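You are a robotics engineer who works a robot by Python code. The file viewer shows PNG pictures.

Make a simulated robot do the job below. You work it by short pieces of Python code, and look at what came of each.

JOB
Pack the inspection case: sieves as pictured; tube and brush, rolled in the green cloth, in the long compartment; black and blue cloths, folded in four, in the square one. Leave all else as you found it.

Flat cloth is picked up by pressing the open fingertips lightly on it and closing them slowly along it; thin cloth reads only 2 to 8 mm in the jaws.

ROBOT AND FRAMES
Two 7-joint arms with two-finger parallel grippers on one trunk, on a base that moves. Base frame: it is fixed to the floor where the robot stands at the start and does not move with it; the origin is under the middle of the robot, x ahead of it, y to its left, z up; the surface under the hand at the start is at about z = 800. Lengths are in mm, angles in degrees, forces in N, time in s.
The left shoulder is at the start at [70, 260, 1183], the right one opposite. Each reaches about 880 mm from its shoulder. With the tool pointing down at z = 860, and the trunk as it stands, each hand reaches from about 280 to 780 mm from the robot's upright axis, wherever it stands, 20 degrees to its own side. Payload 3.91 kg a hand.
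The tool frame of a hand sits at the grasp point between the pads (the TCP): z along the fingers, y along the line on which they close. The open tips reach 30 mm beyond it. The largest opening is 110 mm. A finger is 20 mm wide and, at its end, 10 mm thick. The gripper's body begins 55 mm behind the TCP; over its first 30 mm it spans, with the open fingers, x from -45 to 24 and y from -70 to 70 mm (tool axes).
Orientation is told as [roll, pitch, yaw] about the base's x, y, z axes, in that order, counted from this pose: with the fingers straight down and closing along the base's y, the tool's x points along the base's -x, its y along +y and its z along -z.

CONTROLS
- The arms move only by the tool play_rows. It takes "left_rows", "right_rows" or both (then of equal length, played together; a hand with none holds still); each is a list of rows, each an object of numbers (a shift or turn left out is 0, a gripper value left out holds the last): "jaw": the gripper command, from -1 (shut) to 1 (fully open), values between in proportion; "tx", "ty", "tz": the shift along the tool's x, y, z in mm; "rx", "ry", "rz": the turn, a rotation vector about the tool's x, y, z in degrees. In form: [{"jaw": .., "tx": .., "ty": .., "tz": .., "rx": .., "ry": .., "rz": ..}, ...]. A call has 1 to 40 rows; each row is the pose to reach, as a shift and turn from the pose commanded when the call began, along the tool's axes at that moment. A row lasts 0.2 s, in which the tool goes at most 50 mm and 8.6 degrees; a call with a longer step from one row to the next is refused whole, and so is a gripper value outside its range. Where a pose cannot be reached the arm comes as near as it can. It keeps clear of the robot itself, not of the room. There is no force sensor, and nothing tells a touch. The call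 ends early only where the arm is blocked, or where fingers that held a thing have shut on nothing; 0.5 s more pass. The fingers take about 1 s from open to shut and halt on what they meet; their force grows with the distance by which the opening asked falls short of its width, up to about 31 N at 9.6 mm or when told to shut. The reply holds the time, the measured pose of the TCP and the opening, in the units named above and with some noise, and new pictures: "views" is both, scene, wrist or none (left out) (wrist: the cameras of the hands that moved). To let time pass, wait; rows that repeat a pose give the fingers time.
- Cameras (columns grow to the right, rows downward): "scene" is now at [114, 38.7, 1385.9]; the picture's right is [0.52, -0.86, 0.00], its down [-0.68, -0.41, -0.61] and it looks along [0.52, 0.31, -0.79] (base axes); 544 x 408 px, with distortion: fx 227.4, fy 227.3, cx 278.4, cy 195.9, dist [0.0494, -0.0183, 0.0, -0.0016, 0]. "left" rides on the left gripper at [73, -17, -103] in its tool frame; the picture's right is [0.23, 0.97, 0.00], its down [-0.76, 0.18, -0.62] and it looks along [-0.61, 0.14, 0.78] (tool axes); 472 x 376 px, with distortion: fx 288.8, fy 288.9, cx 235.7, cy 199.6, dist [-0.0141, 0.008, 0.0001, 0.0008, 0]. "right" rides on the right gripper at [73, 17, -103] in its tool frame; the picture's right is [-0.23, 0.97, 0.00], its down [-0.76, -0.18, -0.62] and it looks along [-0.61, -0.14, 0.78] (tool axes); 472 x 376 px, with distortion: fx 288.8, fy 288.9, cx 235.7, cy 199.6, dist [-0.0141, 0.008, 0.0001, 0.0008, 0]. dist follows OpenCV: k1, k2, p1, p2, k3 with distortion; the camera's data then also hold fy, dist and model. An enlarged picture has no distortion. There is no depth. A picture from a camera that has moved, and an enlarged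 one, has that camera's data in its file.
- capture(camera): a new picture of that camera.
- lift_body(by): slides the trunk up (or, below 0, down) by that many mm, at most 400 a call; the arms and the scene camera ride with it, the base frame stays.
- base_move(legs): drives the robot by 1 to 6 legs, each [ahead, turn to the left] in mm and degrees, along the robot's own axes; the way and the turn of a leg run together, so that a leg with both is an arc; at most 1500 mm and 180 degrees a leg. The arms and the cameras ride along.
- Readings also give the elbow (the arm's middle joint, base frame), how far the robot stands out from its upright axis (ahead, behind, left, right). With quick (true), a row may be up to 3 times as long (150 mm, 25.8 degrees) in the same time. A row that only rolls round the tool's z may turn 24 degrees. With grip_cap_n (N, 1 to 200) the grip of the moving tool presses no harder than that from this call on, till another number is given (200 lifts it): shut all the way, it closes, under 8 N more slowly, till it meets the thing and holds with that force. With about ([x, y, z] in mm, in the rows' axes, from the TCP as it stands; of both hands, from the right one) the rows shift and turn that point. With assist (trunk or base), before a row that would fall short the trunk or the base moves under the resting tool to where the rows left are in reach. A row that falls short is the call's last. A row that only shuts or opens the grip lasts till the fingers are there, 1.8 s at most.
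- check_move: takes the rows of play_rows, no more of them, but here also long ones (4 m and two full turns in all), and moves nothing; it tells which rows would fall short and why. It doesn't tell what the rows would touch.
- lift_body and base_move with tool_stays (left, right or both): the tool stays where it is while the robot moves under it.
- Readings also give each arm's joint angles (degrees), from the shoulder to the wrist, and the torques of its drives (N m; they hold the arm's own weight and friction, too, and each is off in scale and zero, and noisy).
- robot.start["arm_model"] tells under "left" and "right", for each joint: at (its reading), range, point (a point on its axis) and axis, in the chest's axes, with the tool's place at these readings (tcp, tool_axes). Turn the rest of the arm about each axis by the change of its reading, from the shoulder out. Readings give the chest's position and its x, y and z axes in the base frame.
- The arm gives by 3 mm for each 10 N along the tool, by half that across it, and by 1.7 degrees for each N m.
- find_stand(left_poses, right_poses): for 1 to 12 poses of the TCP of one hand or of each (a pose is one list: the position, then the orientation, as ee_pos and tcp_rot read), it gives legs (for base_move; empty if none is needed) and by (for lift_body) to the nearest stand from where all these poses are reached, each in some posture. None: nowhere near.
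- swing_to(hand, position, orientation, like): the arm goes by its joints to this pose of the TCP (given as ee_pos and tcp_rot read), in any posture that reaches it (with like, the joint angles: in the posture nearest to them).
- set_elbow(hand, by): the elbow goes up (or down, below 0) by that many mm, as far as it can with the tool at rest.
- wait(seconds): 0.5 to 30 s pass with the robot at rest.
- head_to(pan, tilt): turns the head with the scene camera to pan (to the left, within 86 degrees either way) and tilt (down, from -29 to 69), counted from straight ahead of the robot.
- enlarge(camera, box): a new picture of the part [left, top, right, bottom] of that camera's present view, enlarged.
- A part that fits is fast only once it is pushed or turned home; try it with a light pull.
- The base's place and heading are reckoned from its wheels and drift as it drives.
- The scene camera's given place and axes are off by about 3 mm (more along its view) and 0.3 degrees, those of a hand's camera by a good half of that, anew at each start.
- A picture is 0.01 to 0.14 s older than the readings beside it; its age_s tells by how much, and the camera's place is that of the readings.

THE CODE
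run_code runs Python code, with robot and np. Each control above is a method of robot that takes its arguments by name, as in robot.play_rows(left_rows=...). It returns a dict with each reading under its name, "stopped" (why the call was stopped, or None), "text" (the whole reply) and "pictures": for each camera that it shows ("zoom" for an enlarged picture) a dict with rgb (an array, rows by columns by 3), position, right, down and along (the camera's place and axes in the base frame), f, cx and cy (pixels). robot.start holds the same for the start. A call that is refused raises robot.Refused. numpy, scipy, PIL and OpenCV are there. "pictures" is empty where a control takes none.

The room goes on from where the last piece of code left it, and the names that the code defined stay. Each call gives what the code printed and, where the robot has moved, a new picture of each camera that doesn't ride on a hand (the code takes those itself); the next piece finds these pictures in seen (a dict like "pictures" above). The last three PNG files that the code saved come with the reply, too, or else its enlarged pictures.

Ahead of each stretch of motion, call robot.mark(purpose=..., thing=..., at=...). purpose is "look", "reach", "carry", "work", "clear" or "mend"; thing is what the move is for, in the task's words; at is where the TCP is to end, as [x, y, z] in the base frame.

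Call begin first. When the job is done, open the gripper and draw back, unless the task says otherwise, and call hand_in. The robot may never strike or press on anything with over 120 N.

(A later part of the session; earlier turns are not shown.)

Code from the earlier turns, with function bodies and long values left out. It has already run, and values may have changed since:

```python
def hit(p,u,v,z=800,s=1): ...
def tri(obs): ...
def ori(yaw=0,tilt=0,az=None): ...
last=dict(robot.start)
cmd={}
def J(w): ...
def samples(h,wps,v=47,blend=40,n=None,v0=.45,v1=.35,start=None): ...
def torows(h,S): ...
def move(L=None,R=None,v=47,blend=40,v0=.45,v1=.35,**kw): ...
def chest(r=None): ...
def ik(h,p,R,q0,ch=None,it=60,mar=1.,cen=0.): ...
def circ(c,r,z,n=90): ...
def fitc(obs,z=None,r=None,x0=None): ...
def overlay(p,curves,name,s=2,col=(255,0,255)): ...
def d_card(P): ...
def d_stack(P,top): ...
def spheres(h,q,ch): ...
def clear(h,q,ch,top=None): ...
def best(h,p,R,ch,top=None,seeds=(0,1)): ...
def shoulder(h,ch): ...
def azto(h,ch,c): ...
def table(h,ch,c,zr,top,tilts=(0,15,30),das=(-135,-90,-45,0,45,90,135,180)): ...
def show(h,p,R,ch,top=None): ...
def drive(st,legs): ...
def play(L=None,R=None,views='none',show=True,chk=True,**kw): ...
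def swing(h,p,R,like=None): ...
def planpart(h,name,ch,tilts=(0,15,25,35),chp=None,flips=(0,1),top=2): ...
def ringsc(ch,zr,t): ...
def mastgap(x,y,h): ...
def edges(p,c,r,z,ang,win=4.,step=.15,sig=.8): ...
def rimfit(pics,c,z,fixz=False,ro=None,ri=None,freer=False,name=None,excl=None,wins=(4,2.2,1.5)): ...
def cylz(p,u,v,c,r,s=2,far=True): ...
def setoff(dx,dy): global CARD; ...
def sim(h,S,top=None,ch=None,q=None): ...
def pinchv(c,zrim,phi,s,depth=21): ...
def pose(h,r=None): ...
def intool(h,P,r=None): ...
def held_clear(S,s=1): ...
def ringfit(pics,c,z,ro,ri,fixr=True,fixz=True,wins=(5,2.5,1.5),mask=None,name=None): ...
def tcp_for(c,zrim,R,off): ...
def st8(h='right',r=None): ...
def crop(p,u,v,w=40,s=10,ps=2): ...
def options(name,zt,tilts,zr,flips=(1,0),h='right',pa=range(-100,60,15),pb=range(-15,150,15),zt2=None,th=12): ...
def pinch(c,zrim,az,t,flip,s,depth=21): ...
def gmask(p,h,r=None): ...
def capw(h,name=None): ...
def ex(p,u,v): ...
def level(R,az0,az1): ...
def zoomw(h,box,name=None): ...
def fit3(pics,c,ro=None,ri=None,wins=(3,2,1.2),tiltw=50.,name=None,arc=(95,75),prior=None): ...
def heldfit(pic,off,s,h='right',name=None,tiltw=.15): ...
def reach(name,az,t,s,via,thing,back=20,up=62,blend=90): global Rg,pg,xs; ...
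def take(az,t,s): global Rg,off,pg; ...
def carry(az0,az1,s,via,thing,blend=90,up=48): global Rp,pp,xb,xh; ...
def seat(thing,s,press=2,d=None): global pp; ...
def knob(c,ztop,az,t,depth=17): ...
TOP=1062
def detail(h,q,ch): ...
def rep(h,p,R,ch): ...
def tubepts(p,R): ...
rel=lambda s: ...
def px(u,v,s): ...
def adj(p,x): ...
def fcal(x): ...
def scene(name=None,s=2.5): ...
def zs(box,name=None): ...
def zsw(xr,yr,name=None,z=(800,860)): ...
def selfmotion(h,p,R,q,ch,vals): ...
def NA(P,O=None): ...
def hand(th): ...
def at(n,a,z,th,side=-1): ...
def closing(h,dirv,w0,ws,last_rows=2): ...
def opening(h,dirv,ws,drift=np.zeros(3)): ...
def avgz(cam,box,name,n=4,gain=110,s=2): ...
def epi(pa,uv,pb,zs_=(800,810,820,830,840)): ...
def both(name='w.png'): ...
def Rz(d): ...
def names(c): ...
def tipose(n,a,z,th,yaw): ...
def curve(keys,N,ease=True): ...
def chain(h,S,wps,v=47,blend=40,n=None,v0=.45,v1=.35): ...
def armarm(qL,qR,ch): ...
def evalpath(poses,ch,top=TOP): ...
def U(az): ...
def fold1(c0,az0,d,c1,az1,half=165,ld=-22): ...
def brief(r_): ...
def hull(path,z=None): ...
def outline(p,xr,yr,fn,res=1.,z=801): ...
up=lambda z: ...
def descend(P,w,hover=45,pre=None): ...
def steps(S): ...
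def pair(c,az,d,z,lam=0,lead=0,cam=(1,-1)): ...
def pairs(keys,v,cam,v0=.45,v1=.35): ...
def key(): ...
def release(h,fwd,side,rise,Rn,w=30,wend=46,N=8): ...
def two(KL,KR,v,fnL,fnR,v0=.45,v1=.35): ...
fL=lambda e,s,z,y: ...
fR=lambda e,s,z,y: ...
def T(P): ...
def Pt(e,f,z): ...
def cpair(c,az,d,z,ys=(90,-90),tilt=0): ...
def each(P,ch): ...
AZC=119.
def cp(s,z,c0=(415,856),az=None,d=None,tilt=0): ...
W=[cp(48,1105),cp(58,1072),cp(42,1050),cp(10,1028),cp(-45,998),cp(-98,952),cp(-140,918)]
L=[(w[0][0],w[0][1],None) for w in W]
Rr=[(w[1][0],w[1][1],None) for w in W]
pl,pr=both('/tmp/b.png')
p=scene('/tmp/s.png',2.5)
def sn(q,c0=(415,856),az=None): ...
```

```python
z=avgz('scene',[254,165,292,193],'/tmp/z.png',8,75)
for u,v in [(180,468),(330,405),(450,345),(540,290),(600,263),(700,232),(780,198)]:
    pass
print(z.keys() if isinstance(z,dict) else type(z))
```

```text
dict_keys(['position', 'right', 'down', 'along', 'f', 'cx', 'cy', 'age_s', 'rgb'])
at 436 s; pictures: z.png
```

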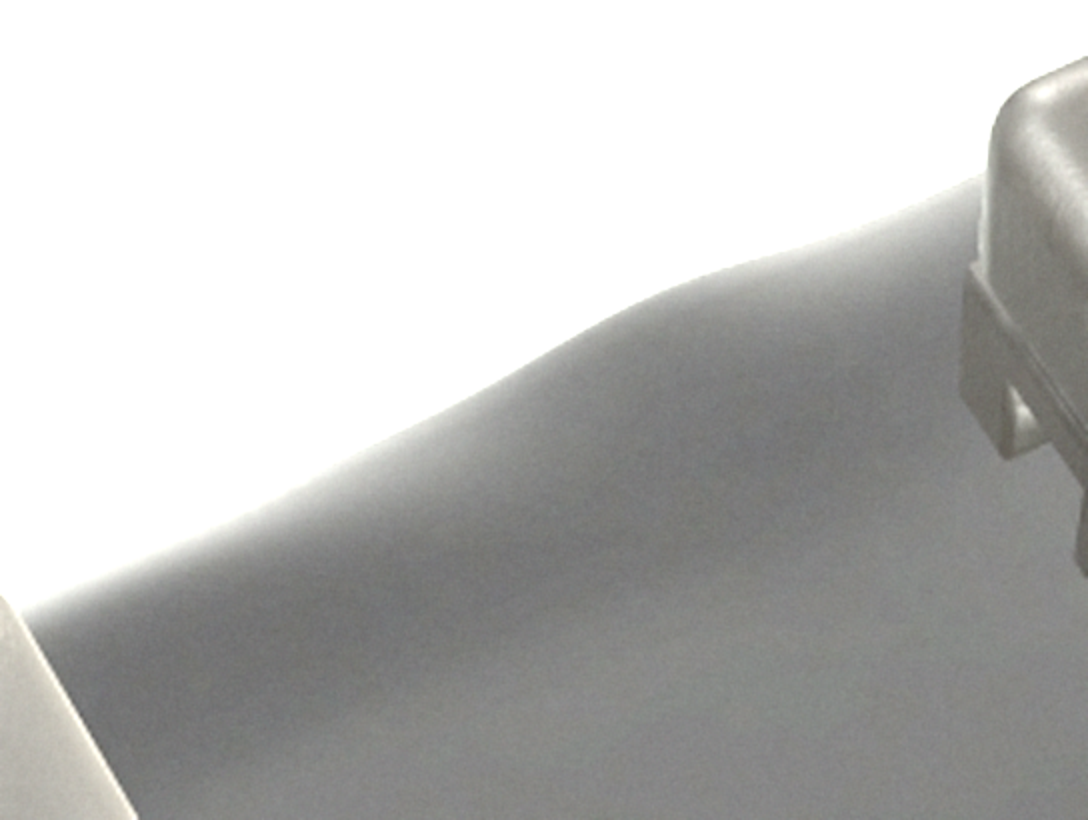

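```python
W=[cp(-170,922),cp(-192,928)]
robot.mark(purpose='mend',thing='black cloth',at=list(np.round(W[-1][0][0])))
L=[(w[0][0],w[0][1],None) for w in W]; Rr=[(w[1][0],w[1][1],None) for w in W]
r=move(L=L,R=Rr,v=14,blend=15)
pl,pr=both('/tmp/b.png'); p=scene(None,2.5)
z=avgz('scene',[222,150,332,250],'/tmp/z.png',4,130)
```

```text
t 437.6 stopped None
  left [196.6, 853.1, 957.5] [-0.1, -0.2, -151.3] w 2.6 elb [325.0, 1018.0, 1329.0] q [95.2, 0.7, -118.7, 129.8, -64.0, -13.4, 63.3]
  right [297.4, 672.0, 956.5] [0.0, 0.2, -151.1] w 2.6 elb [322.0, 470.0, 1338.9] q [96.9, 11.7, -120.2, 115.5, -60.9, -6.0, -18.4]
  chest [-122.8, 780.5, 1309.3] base [-124.2, 782.1, -0.2]
at 438 s; pictures: scene, b.png, z.png
```

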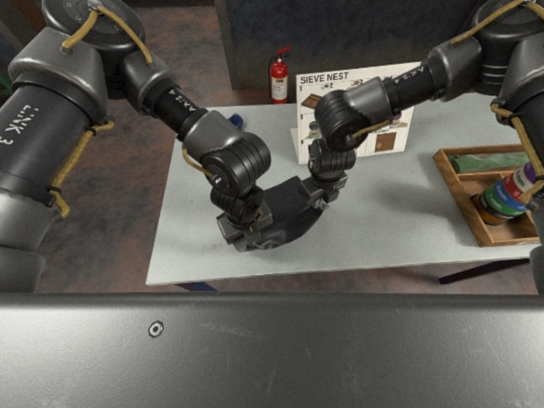

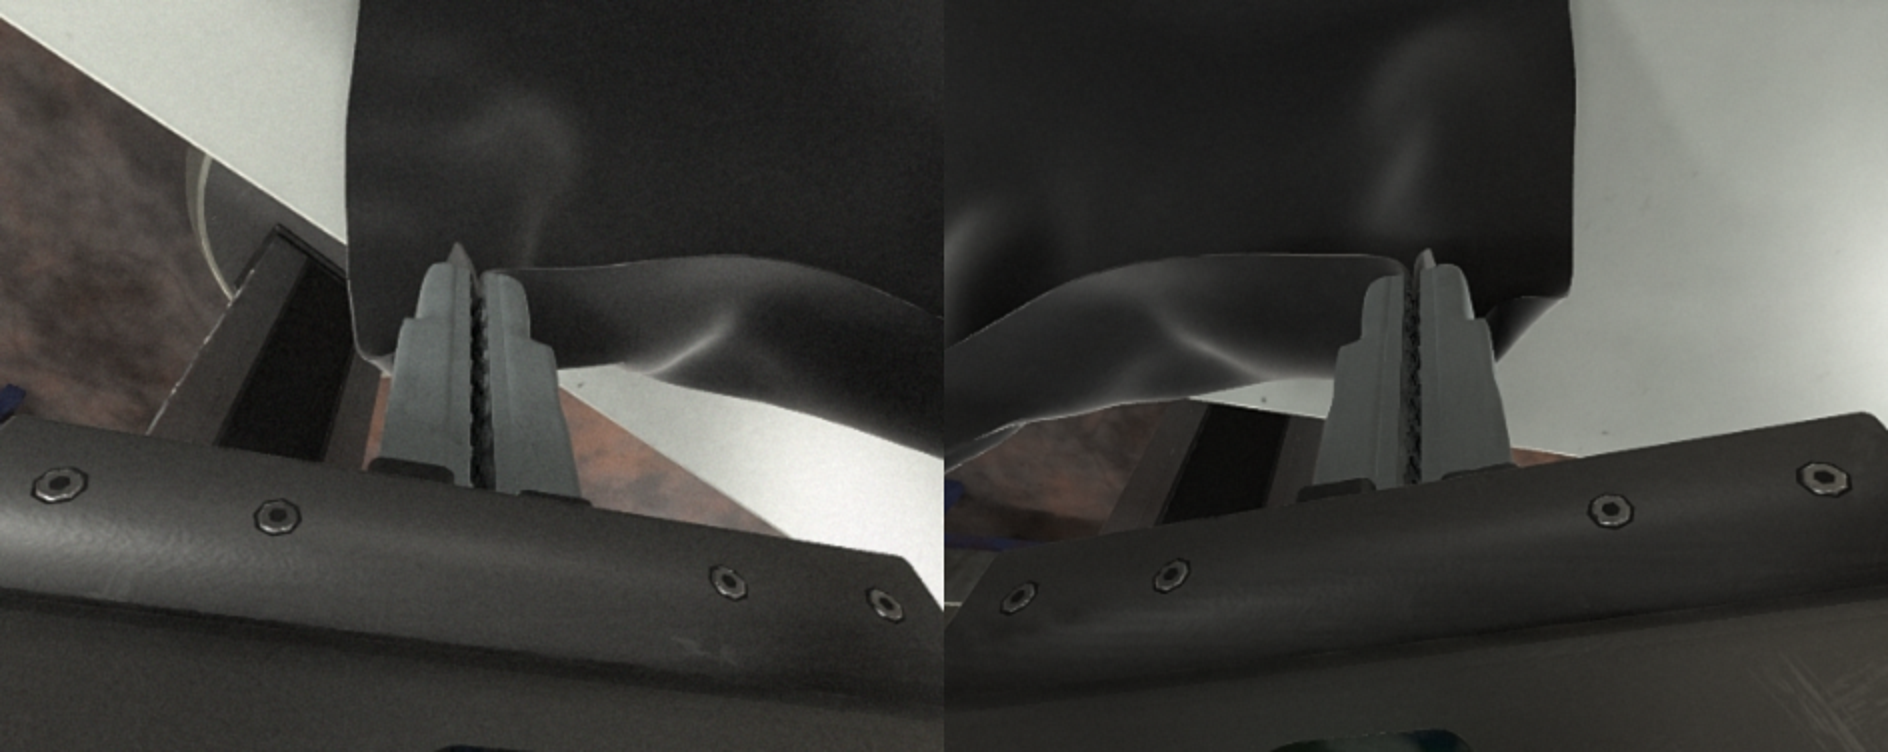

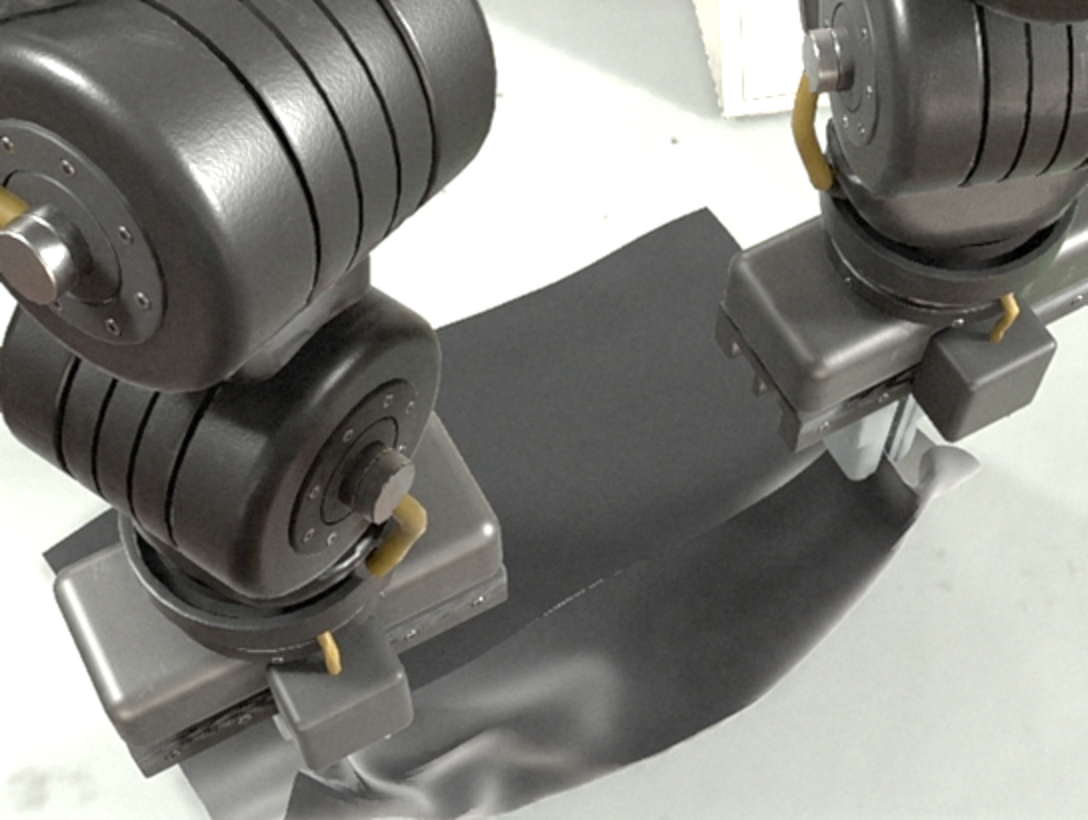

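```python
for nm,(u,v) in dict(L=(42,553),L2=(114,509),m1=(440,328),m2=(550,285),m3=(650,232),R=(708,207)).items():
    q=hit(z,u,v,801,2); print(nm,np.round(q,1),sn(q))
for u,v in [(361,0),(350,100)]: print('L',sn(hit(pl,u,v,801,2)))
for u,v in [(1569,0),(1576,100)]: print('R',sn(hit(pr,u-944,v,801,2)))
```

```text
L [309.  993.3 801. ] [-26.1 171.5]
L2 [329.2 966.2 801. ] [-21.6 138. ]
m1 [418.1 833.9 801. ] [ -8.  -20.9]
m2 [440.9 785.7 801. ] [-11.5 -74.1]
m3 [469.7 740.5 801. ] [  -8.1 -127.5]
R [483.7 713.7 801. ] [  -8.9 -157.7]
L [-146.6  156.1]
L [-181.4  156.8]
R [-148.5 -171.1]
R [-183.1 -171.6]
at 438 s; pictures: none, as the robot has not moved
```

```python
C0=tuple((np.array([400,848,0])-U(32)*7)[:2])
W=[cp(-125,912,C0,120),cp(-82,886,C0,121),cp(-42,850,C0,121.5),cp(-28,835,C0,121.7)]
robot.mark(purpose='work',thing='black cloth',at=list(np.round(W[-1][0][0])))
L=[(w[0][0],w[0][1],None) for w in W]; Rr=[(w[1][0],w[1][1],None) for w in W]
r=move(L=L,R=Rr,v=18,blend=20)
pl,pr=both('/tmp/b.png'); p=scene(None,2.5)
z=avgz('scene',[212,160,332,250],'/tmp/z.png',4,130)
```

```text
t 440.5 stopped None
  left [315.4, 917.4, 864.0] [-0.2, 0.1, -148.6] w 2.6 elb [318.0, 1108.0, 1266.0] q [86.0, 14.0, -125.2, 103.7, -55.6, -11.8, 28.6]
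  right [424.8, 741.0, 864.2] [0.1, 0.2, -148.4] w 2.6 elb [320.0, 571.0, 1259.0] q [85.1, -3.9, -125.9, 68.0, -54.9, 7.7, -45.7]
  chest [-122.7, 780.5, 1309.2] base [-124.2, 782.1, -0.2]
at 441 s; pictures: scene, b.png, z.png
```

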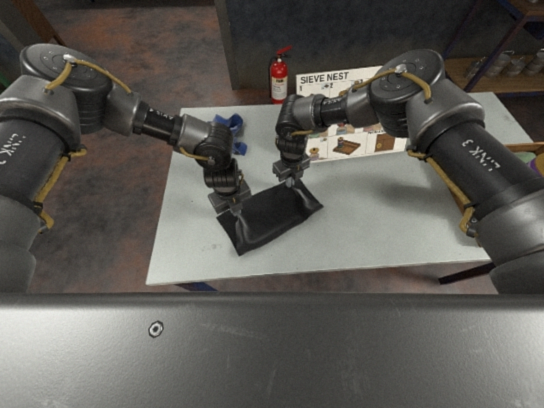

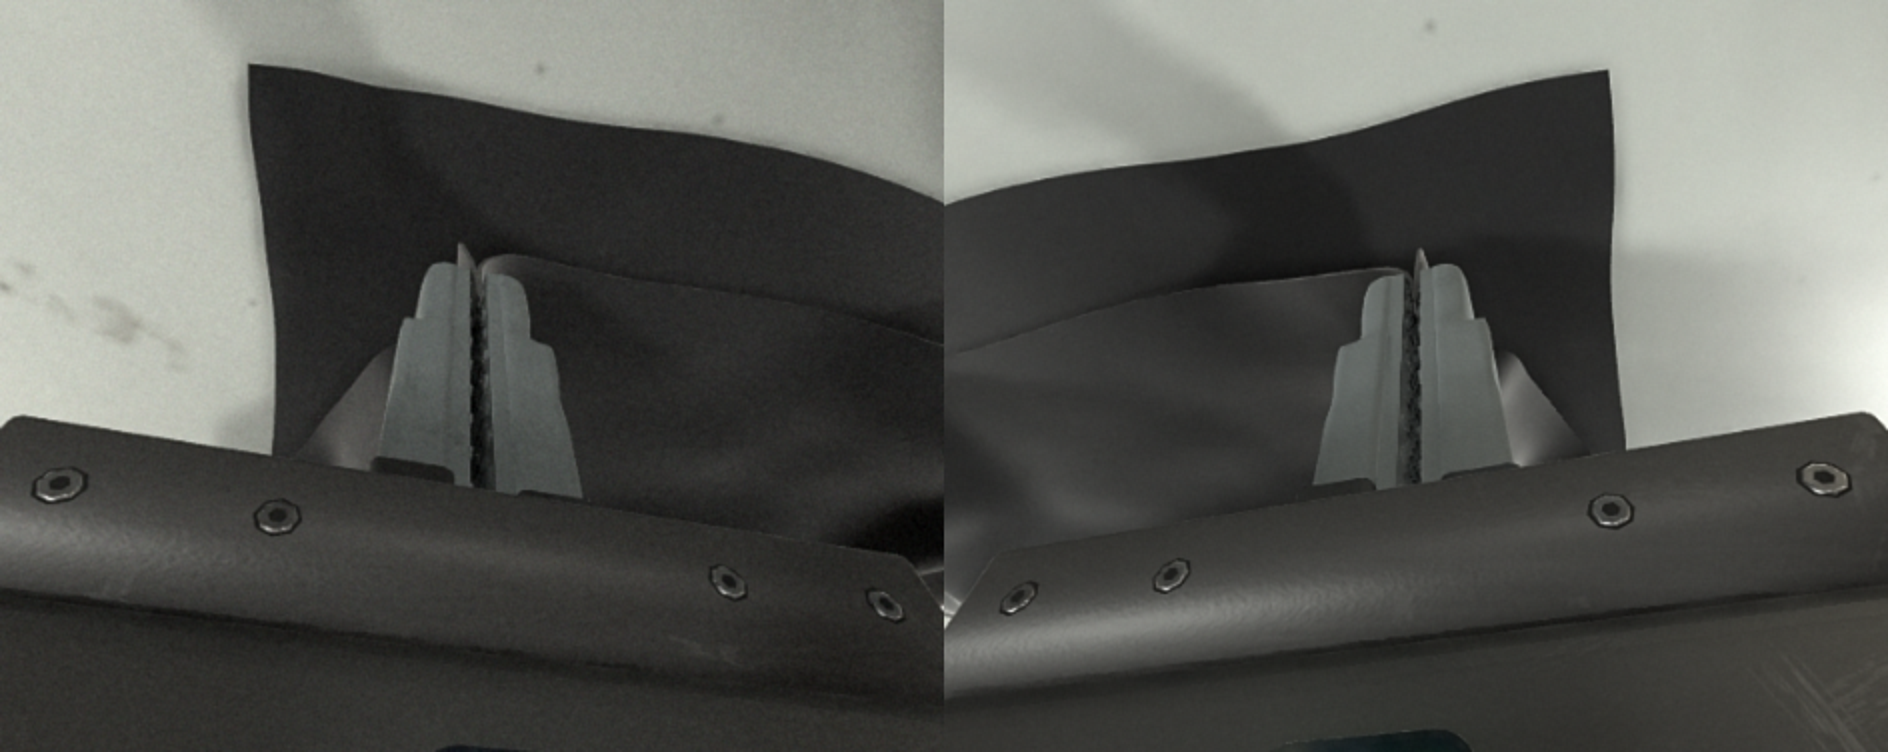

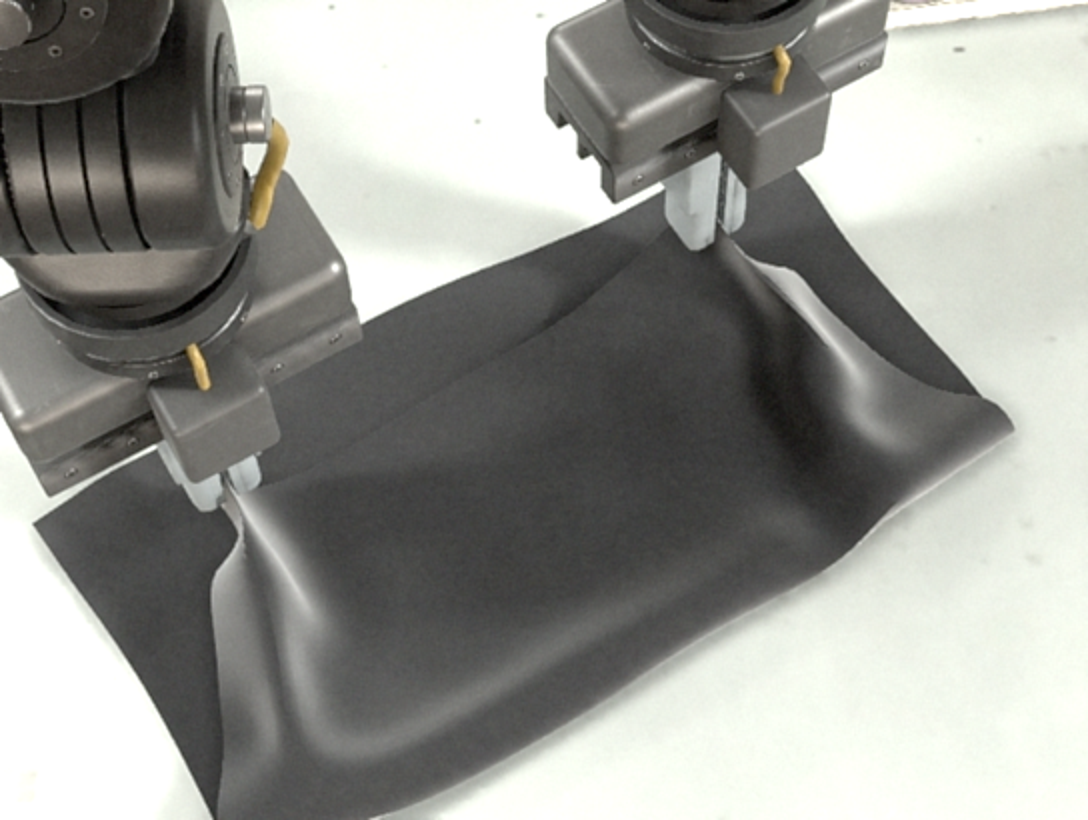

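```python
LLc=hit(pl,249,64,801,2); LRc=hit(pr,1608-944,70,801,2)
print(np.round(LLc,1),np.round(LRc,1),np.linalg.norm(LLc-LRc), np.degrees(np.arctan2(*(LLc-LRc)[1::-1])))
for u,v in [(249,64),(400,89),(520,110),(700,134),(850,169)]: print('L',sn(hit(pl,u,v,801,2),C0,121.7))
for u,v in [(1608,70),(1480,95),(1350,133),(1200,158),(1050,176)]: print('R',sn(hit(pr,u-944,v,801,2),C0,121.7))
a=avgz('left',[180,100,300,196],'/tmp/zl.png',3,90)
b=avgz('right',[190,100,310,196],'/tmp/zr.png',3,90)
```

```text
[311.6 992.  801. ] [486.3 711.  801. ] 330.82165595474316 121.87106726699955
L [  7.5 169. ]
L [ 10.3 130.9]
L [12.5 99.4]
L [17.7 50.6]
L [18.8  5.7]
R [   8.4 -161.8]
R [  10.1 -129.2]
R [  8.9 -93.4]
R [ 12.2 -50.9]
R [17.5 -7.2]
at 441 s; pictures: zl.png, zr.png
```

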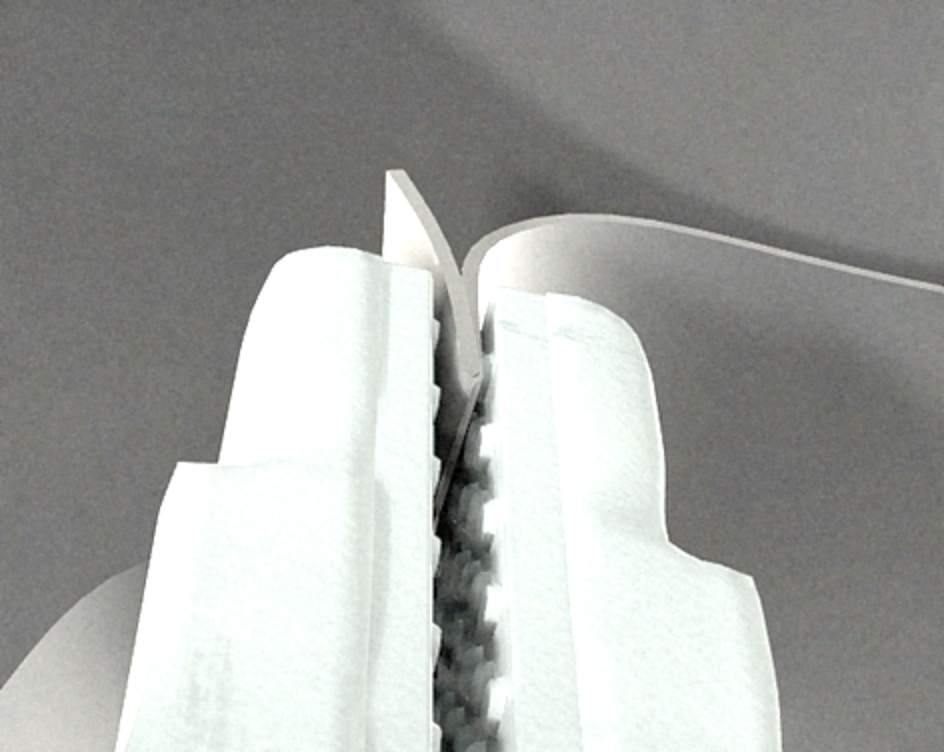

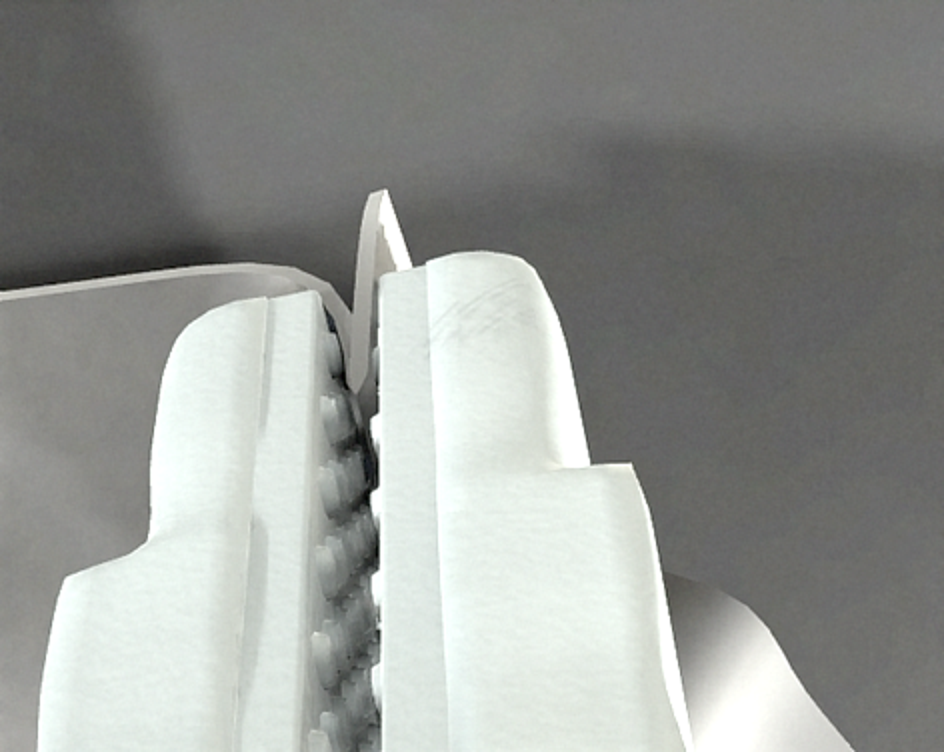

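```python
AZC=121.8
C1=tuple((np.array([*C0,0])+U(AZC)*3.6)[:2])
W=[cp(-10,823,C1,d=208),cp(3,814,C1,d=208),cp(5,808,C1,d=203),cp(5,801.8,C1,d=199)]
robot.mark(purpose='work',thing='black cloth',at=list(np.round(W[-1][0][0])))
L=[(w[0][0],w[0][1],None) for w in W]; Rr=[(w[1][0],w[1][1],None) for w in W]
r=move(L=L,R=Rr,v=7,blend=5,v0=.9,v1=.5)
a=avgz('left',[130,80,350,256],'/tmp/zl.png',3,110)
b=avgz('right',[130,80,350,256],'/tmp/zr.png',3,110)
```

```text
t 442.6 stopped None
  left [343.6, 933.4, 832.9] [-0.1, 0.2, -148.6] w 2.6 elb [311.0, 1119.0, 1236.0] q [81.3, 15.9, -123.5, 94.0, -54.9, -10.8, 18.8]
  right [449.6, 764.6, 833.2] [0.3, 0.2, -148.4] w 2.6 elb [301.0, 618.0, 1215.0] q [77.9, -11.1, -125.2, 46.9, -57.3, 11.9, -56.2]
  chest [-124.2, 780.5, 1309.0] base [-124.2, 782.1, -0.2]
at 443 s; pictures: scene, zl.png, zr.png
```

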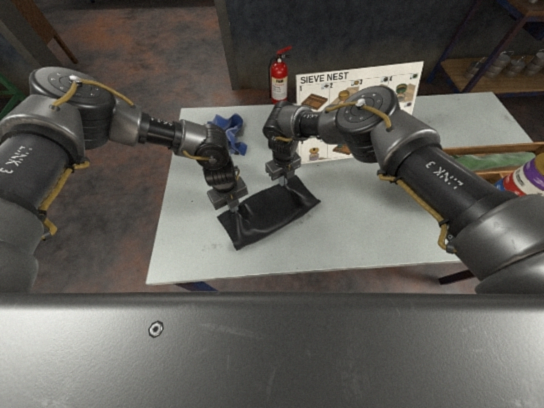

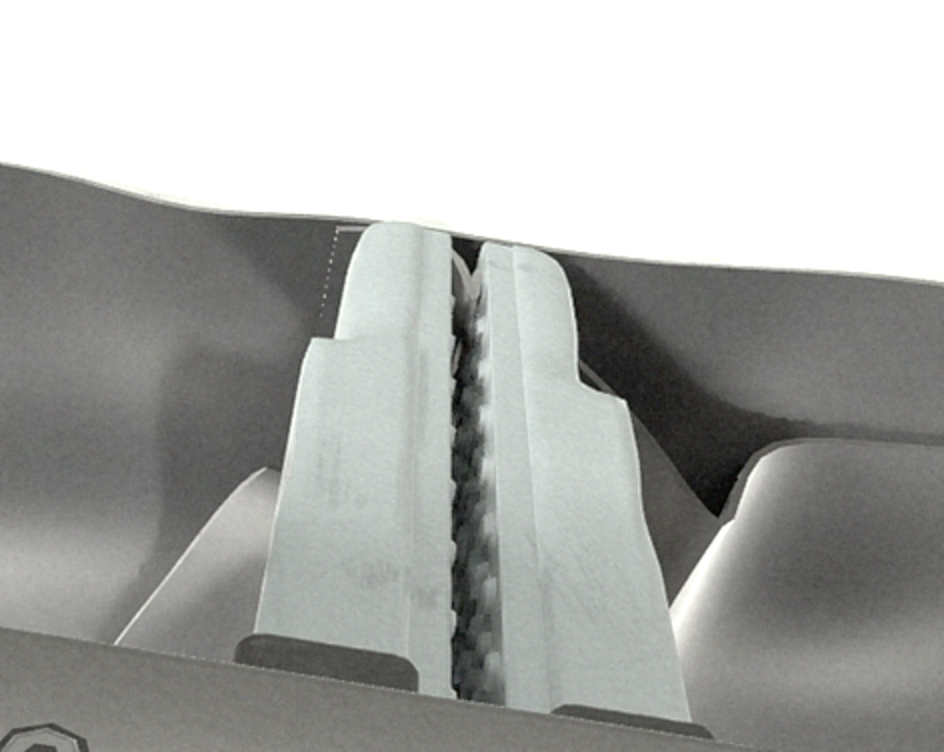

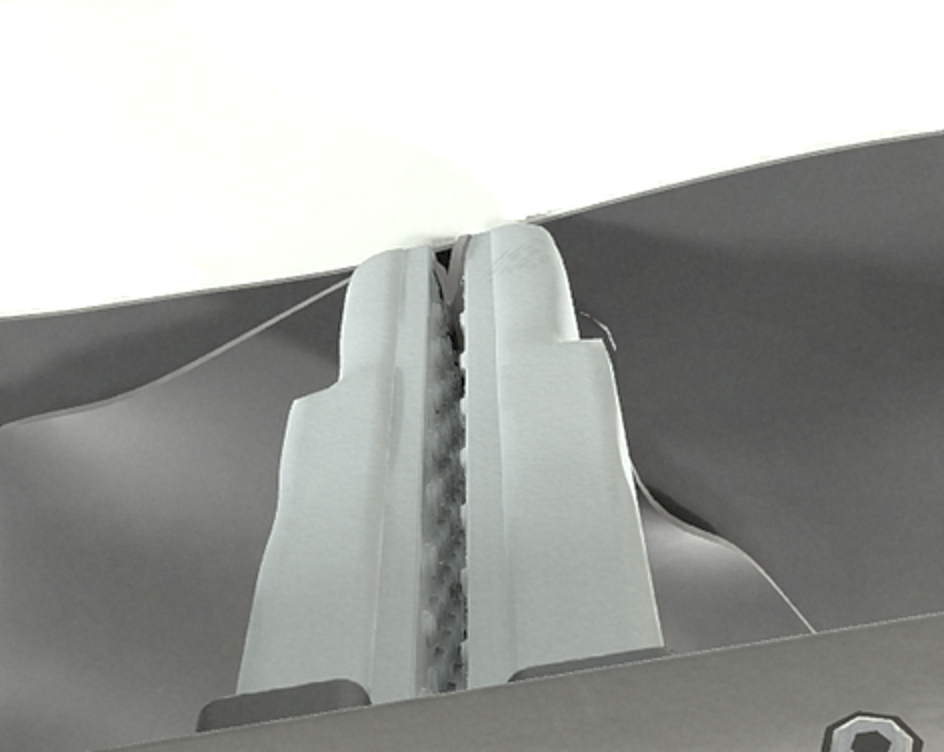

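```python
ws=[13,18,23,28,33,38,43,47]
SL=opening('left',U(AZC),ws,U(AZC)*7); SR=opening('right',-U(AZC),ws,-U(AZC)*7)
robot.mark(purpose='work',thing='black cloth',at=list(np.round(SL[-1][0])))
r=play(L=SL,R=SR)
pl,pr=both('/tmp/b.png')
z=avgz('scene',[212,160,332,260],'/tmp/z.png',4,130)
```

```text
t 444.7 stopped None
  left [328.7, 957.4, 832.8] [0.1, -0.1, -148.5] w 46.6 elb [305.0, 1146.0, 1237.0] q [81.3, 20.0, -124.0, 98.6, -54.3, -13.1, 18.3]
  right [464.3, 740.9, 832.9] [-0.2, 0.2, -148.2] w 46.2 elb [305.0, 604.0, 1215.0] q [78.1, -9.0, -126.0, 45.6, -56.3, 13.9, -59.2]
  chest [-123.8, 780.5, 1308.9] base [-124.2, 782.1, -0.2]
at 445 s; pictures: scene, b.png, z.png
```

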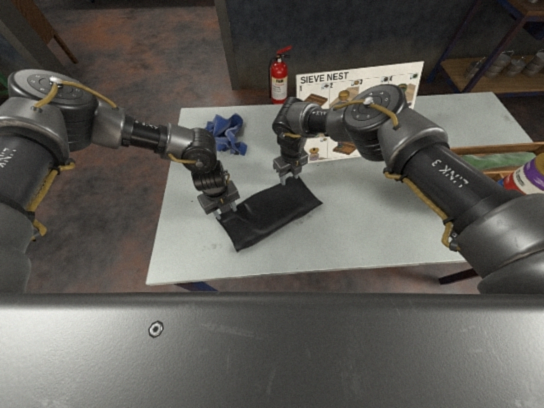

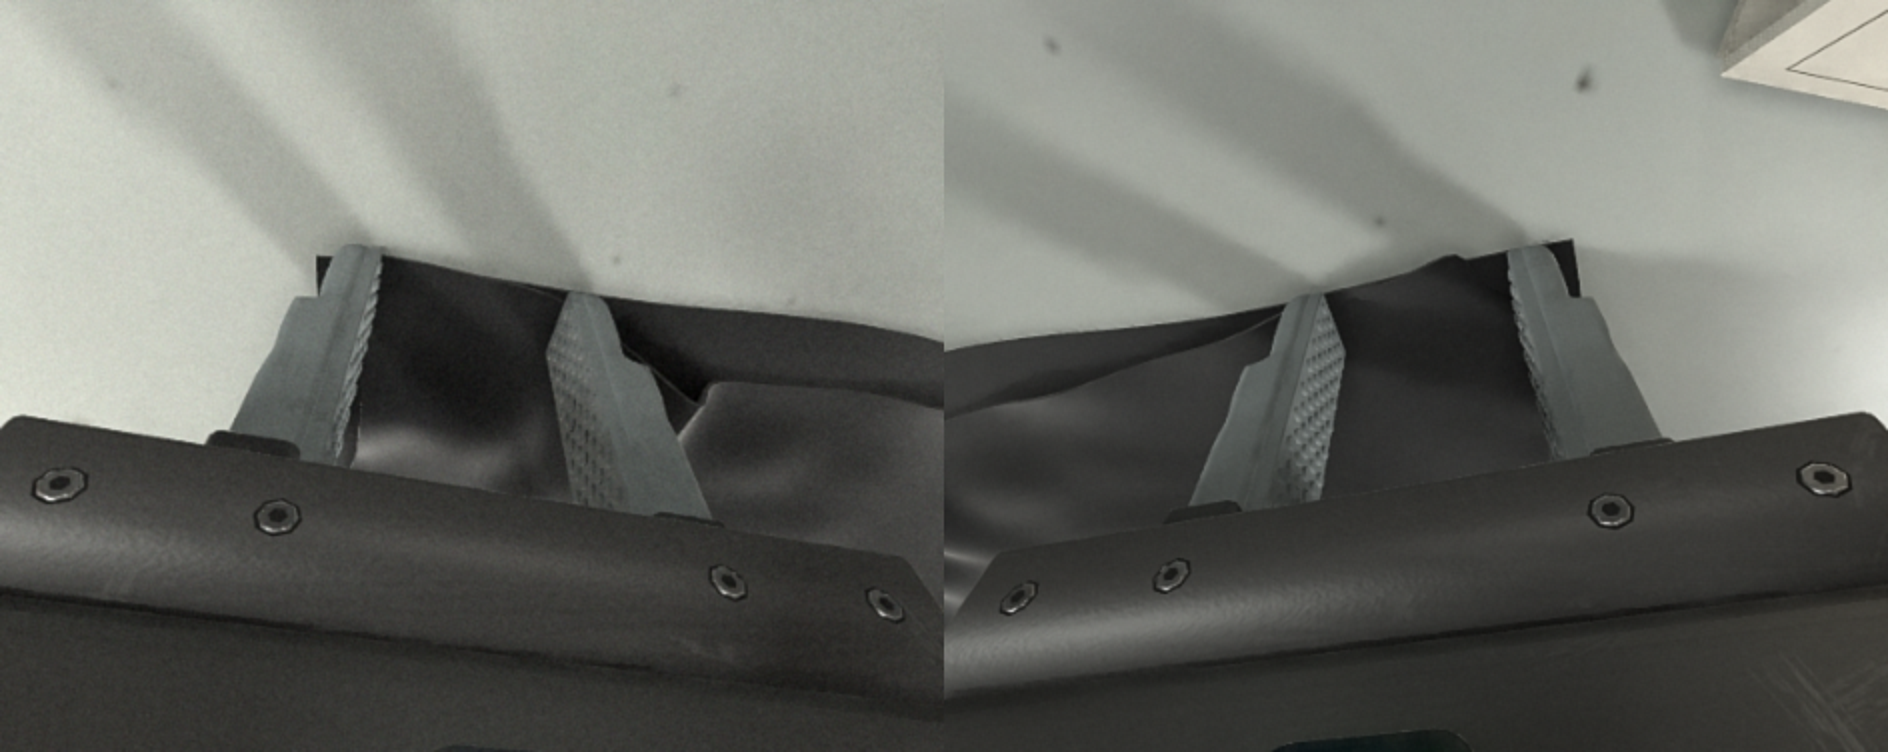

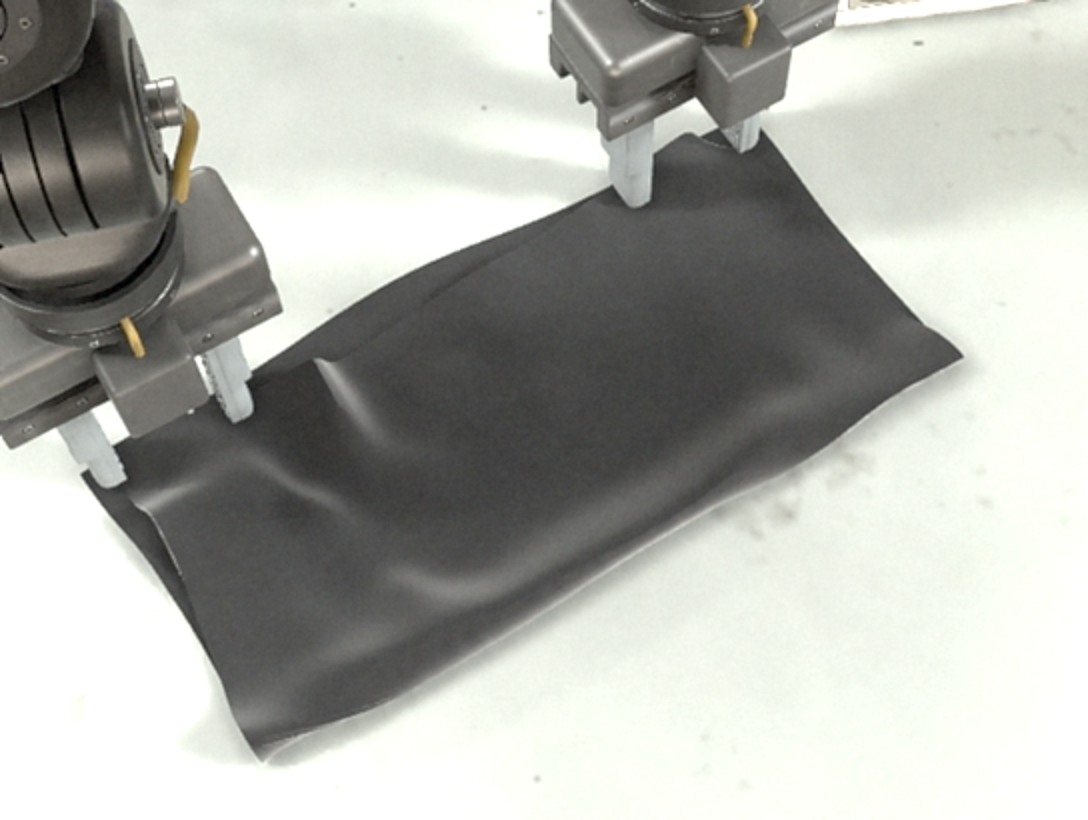

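```python
a=avgz('left',[130,100,330,260],'/tmp/zl.png',4,70)
b=avgz('right',[180,95,340,223],'/tmp/zr.png',4,70)
```

```text
at 445 s; pictures: zl.png, zr.png
```

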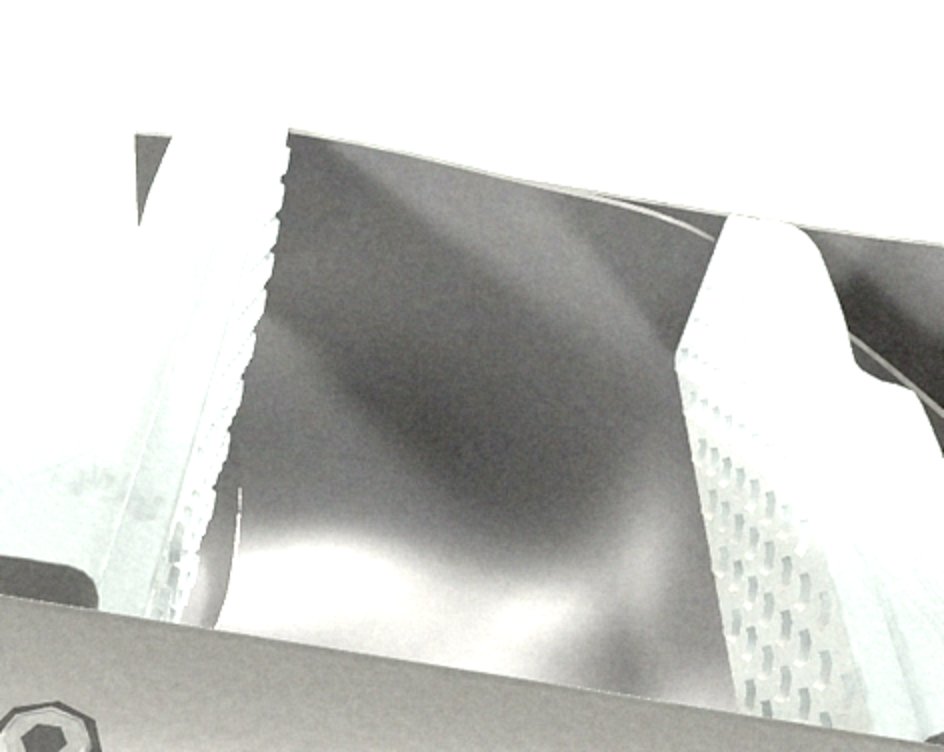

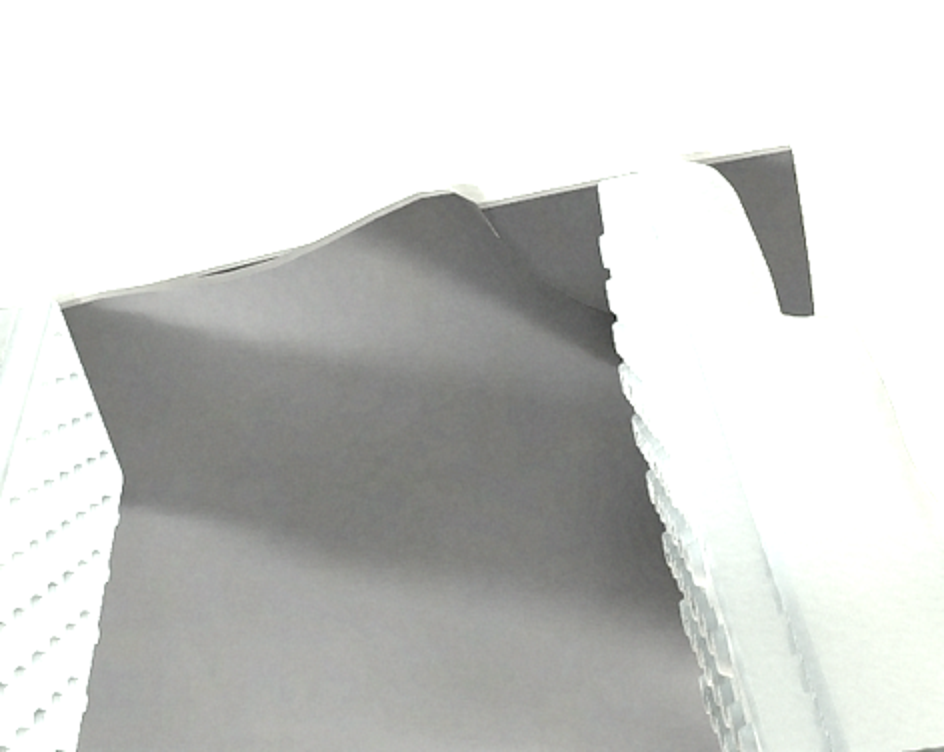

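```python
CM=(398.9,851.5)
for nm,(u,v) in dict(LL=(80,472),LR=(760,129),lowmid=(410,273),topmid=(425,300),foldL=(260,763),foldm=(640,558),foldR=(963,356)).items():
    print(nm,sn(hit(z,u,v,806 if 'fold' in nm else 801,2),CM,121.9))
for u,v in [(317,256),(940,343),(940,405),(800,385)]: print('L',sn(hit(pl,u,v,801,2),CM,121.9))
for u,v in [(1572,239),(946,350),(946,415),(1100,378)]: print('R',sn(hit(pr,u-944,v,801,2),CM,121.9))
am=robot.start['arm_model']
print([j['range'] for j in am['right']['joints']] if 'joints' in am['right'] else am['right'].keys())
cM=np.array([*CM,0])-U(31.9)*88
P=pair(cM,31.9,134,850,6,0,(1,-1))
for sgn in (1,-1):
    p0,R0_=cmd['right']
    wps=[(p0+up(25),R0_,46)]
    for f in (1/3,2/3,1): wps.append(((p0+up(60))*(1-f)+P[1][0]*f-U(122)*50*np.sin(np.pi*f),ori(211.8+sgn*180*f) if f<1 else P[1][1],46))
    S=samples('right',wps,45,20); print(sgn,len(S),sim('right',S,TOP))
```

```text
LL [ -1.7 169. ]
LR [  -5.8 -164.8]
lowmid [10.7  8. ]
topmid [-4.6  9. ]
foldL [-150.  160.]
foldm [-155.2   -5.4]
foldR [-149.6 -170.3]
L [ -0.3 166.8]
L [12.3 -3.2]
L [ -6.9 -19.2]
L [-9.5 26.4]
R [   5.2 -168.7]
R [12.   5.9]
R [-8.7 23.3]
R [ -6.7 -31.6]
dict_keys(['at', 'range', 'point', 'axis', 'slides', 'tcp', 'tool_axes'])
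1 26 {'card': 64, 'stack': 409, 'stackH': 495, 'low': 55, 'chest': 118, 'margin': 2, 'err': np.float64(35.5), 'q': [101, -21, -145, 112, -35, -18, -170]}
-1 26 {'card': 65, 'stack': 313, 'stackH': 466, 'low': 55, 'chest': 142, 'margin': 2, 'err': np.float64(0.1), 'q': [70, 3, -100, 103, -82, -28, 158]}
at 445 s; pictures: none, as the robot has not moved
```

```python
print(am['right']['range'], am['left']['range'])
cM=np.array([*CM,0])-U(31.9)*85+U(121.9)*2
P=pair(cM,31.9,134,858,6,0,(1,-1))
p0,R0_=cmd['right']; wR=[(p0+up(22),R0_,46)]
for f in (1/3,2/3,1): wR.append(((p0+up(70))*(1-f)+P[1][0]*f-U(122)*45*np.sin(np.pi*f),ori(211.8-180*f) if f<1 else P[1][1],46))
pl0,RL0=cmd['left']; wL=[(pl0+up(22),RL0,46),(pl0+up(60)-U(122)*20,RL0,46),(P[0][0]+up(10)+U(122)*40,P[0][1],46),(P[0][0],P[0][1],46)]
SR=samples('right',wR,45,20); SL=samples('left',wL,45,20,len(SR))
def trace(SL,SR,ch=None):
    ch=ch or chest(); qL=np.array(last['left_joint angles']); qR=np.array(last['right_joint angles']); o=[]
    for a_,b_ in zip(SL,SR):
        qL,e1=ik('left',a_[0],a_[1],qL,ch,it=30,mar=2); qR,e2=ik('right',b_[0],b_[1],qR,ch,it=30,mar=2)
        o.append((round(armarm(qL,qR,ch)),round(e1,1),round(e2,1),qL.round().astype(int).tolist(),qR.round().astype(int).tolist()))
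    return o
for o in trace(SL,SR): print(o)
print(robot.check_move(left_rows=torows('left',SL),right_rows=torows('right',SR))['text'])
```

```text
[[-66.0, 170.0], [-23.0, 147.0], [-147.0, 147.0], [2.0, 144.0], [-84.0, 84.0], [-115.0, 115.0], [-172.0, 172.0]] [[-66.0, 170.0], [-23.0, 147.0], [-147.0, 147.0], [2.0, 144.0], [-84.0, 84.0], [-115.0, 115.0], [-172.0, 172.0]]
(117, np.float64(0.0), np.float64(0.0), [82, 20, -124, 99, -54, -13, 19], [80, -8, -125, 49, -58, 13, -58])
(113, np.float64(0.1), np.float64(0.0), [82, 21, -124, 100, -55, -13, 19], [81, -6, -122, 52, -60, 10, -52])
(108, np.float64(0.1), np.float64(0.0), [83, 21, -123, 101, -56, -13, 20], [81, -4, -118, 56, -62, 8, -44])
(104, np.float64(0.1), np.float64(0.0), [84, 21, -123, 102, -56, -12, 21], [81, -3, -116, 58, -64, 5, -36])
(101, np.float64(0.1), np.float64(0.0), [85, 21, -123, 102, -57, -12, 21], [81, -1, -113, 61, -66, 3, -28])
(97, np.float64(0.1), np.float64(0.0), [85, 20, -122, 102, -57, -11, 22], [81, 1, -111, 64, -67, 0, -20])
(95, np.float64(0.1), np.float64(0.0), [86, 20, -122, 103, -58, -11, 22], [80, 2, -108, 67, -69, -2, -12])
(94, np.float64(0.1), np.float64(0.0), [87, 20, -122, 103, -58, -10, 23], [80, 3, -106, 69, -71, -3, -3])
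(93, np.float64(0.1), np.float64(0.0), [87, 19, -121, 103, -59, -9, 23], [80, 5, -104, 72, -73, -5, 5])
(89, np.float64(0.1), np.float64(0.0), [88, 19, -121, 102, -59, -9, 24], [79, 5, -102, 74, -74, -7, 14])
(84, np.float64(0.1), np.float64(0.0), [88, 18, -121, 102, -59, -7, 24], [78, 6, -101, 76, -75, -9, 22])
(79, np.float64(0.1), np.float64(0.0), [88, 18, -120, 101, -59, -6, 23], [77, 6, -99, 77, -77, -10, 31])
(72, np.float64(0.1), np.float64(0.0), [88, 17, -120, 99, -59, -5, 23], [76, 7, -98, 79, -78, -12, 40])
(64, np.float64(0.1), np.float64(0.0), [88, 16, -119, 98, -59, -4, 23], [75, 7, -97, 81, -79, -13, 49])
(57, np.float64(0.1), np.float64(0.0), [88, 15, -119, 97, -59, -3, 23], [74, 7, -96, 83, -80, -14, 58])
(50, np.float64(0.1), np.float64(0.0), [87, 14, -119, 95, -59, -2, 22], [73, 7, -95, 84, -82, -16, 67])
(43, np.float64(0.1), np.float64(0.1), [87, 13, -118, 94, -59, 0, 22], [73, 7, -95, 86, -82, -16, 76])
(35, np.float64(0.1), np.float64(0.0), [87, 13, -118, 92, -59, 1, 21], [73, 7, -95, 89, -82, -17, 86])
(29, np.float64(0.1), np.float64(0.0), [87, 12, -118, 91, -59, 2, 21], [72, 7, -95, 91, -82, -19, 96])
(25, np.float64(0.1), np.float64(0.0), [87, 11, -118, 89, -59, 3, 21], [72, 7, -95, 94, -82, -20, 106])
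(26, np.float64(0.1), np.float64(0.0), [87, 10, -118, 88, -59, 3, 20], [71, 7, -95, 96, -82, -21, 116])
(32, np.float64(0.1), np.float64(0.0), [86, 9, -118, 86, -59, 4, 20], [71, 6, -96, 98, -82, -23, 127])
(38, np.float64(0.1), np.float64(0.0), [86, 8, -118, 85, -59, 5, 19], [71, 5, -97, 100, -82, -24, 137])
(41, np.float64(0.1), np.float64(0.0), [86, 6, -118, 83, -59, 5, 19], [71, 4, -98, 102, -82, -25, 148])
(43, np.float64(0.1), np.float64(0.0), [86, 6, -118, 81, -59, 6, 19], [71, 3, -99, 103, -82, -26, 155])
(45, np.float64(0.0), np.float64(0.1), [86, 5, -118, 81, -59, 6, 18], [71, 3, -100, 104, -82, -26, 159])
every row is in reach
at 445 s; pictures: scene
```

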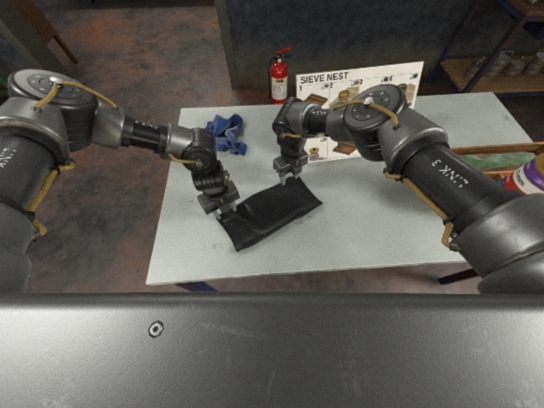

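```python
robot.mark(purpose='reach',thing='black cloth',at=list(np.round(P[0][0])))
r=play(L=[(pl0+up(4),RL0,J(46))]+SL,R=[(p0+up(4),R0_,J(46))]+SR)
pl,pr=both('/tmp/b.png')
z=avgz('scene',[205,165,335,262],'/tmp/z.png',4,130)
```

```text
t 451.3 stopped None
  left [384.5, 845.0, 886.6] [-0.2, -5.9, -148.4] w 46.6 elb [324.0, 1047.0, 1266.0] q [85.6, 5.2, -118.3, 80.9, -59.3, 5.6, 18.5]
  right [266.5, 771.4, 886.2] [0.0, -6.1, 32.0] w 46.6 elb [316.0, 545.0, 1223.0] q [78.4, 0.6, -110.3, 105.3, -71.2, -22.3, 161.7]
  chest [-122.8, 780.5, 1309.0] base [-124.2, 782.1, -0.2]
at 451 s; pictures: scene, b.png, z.png
```

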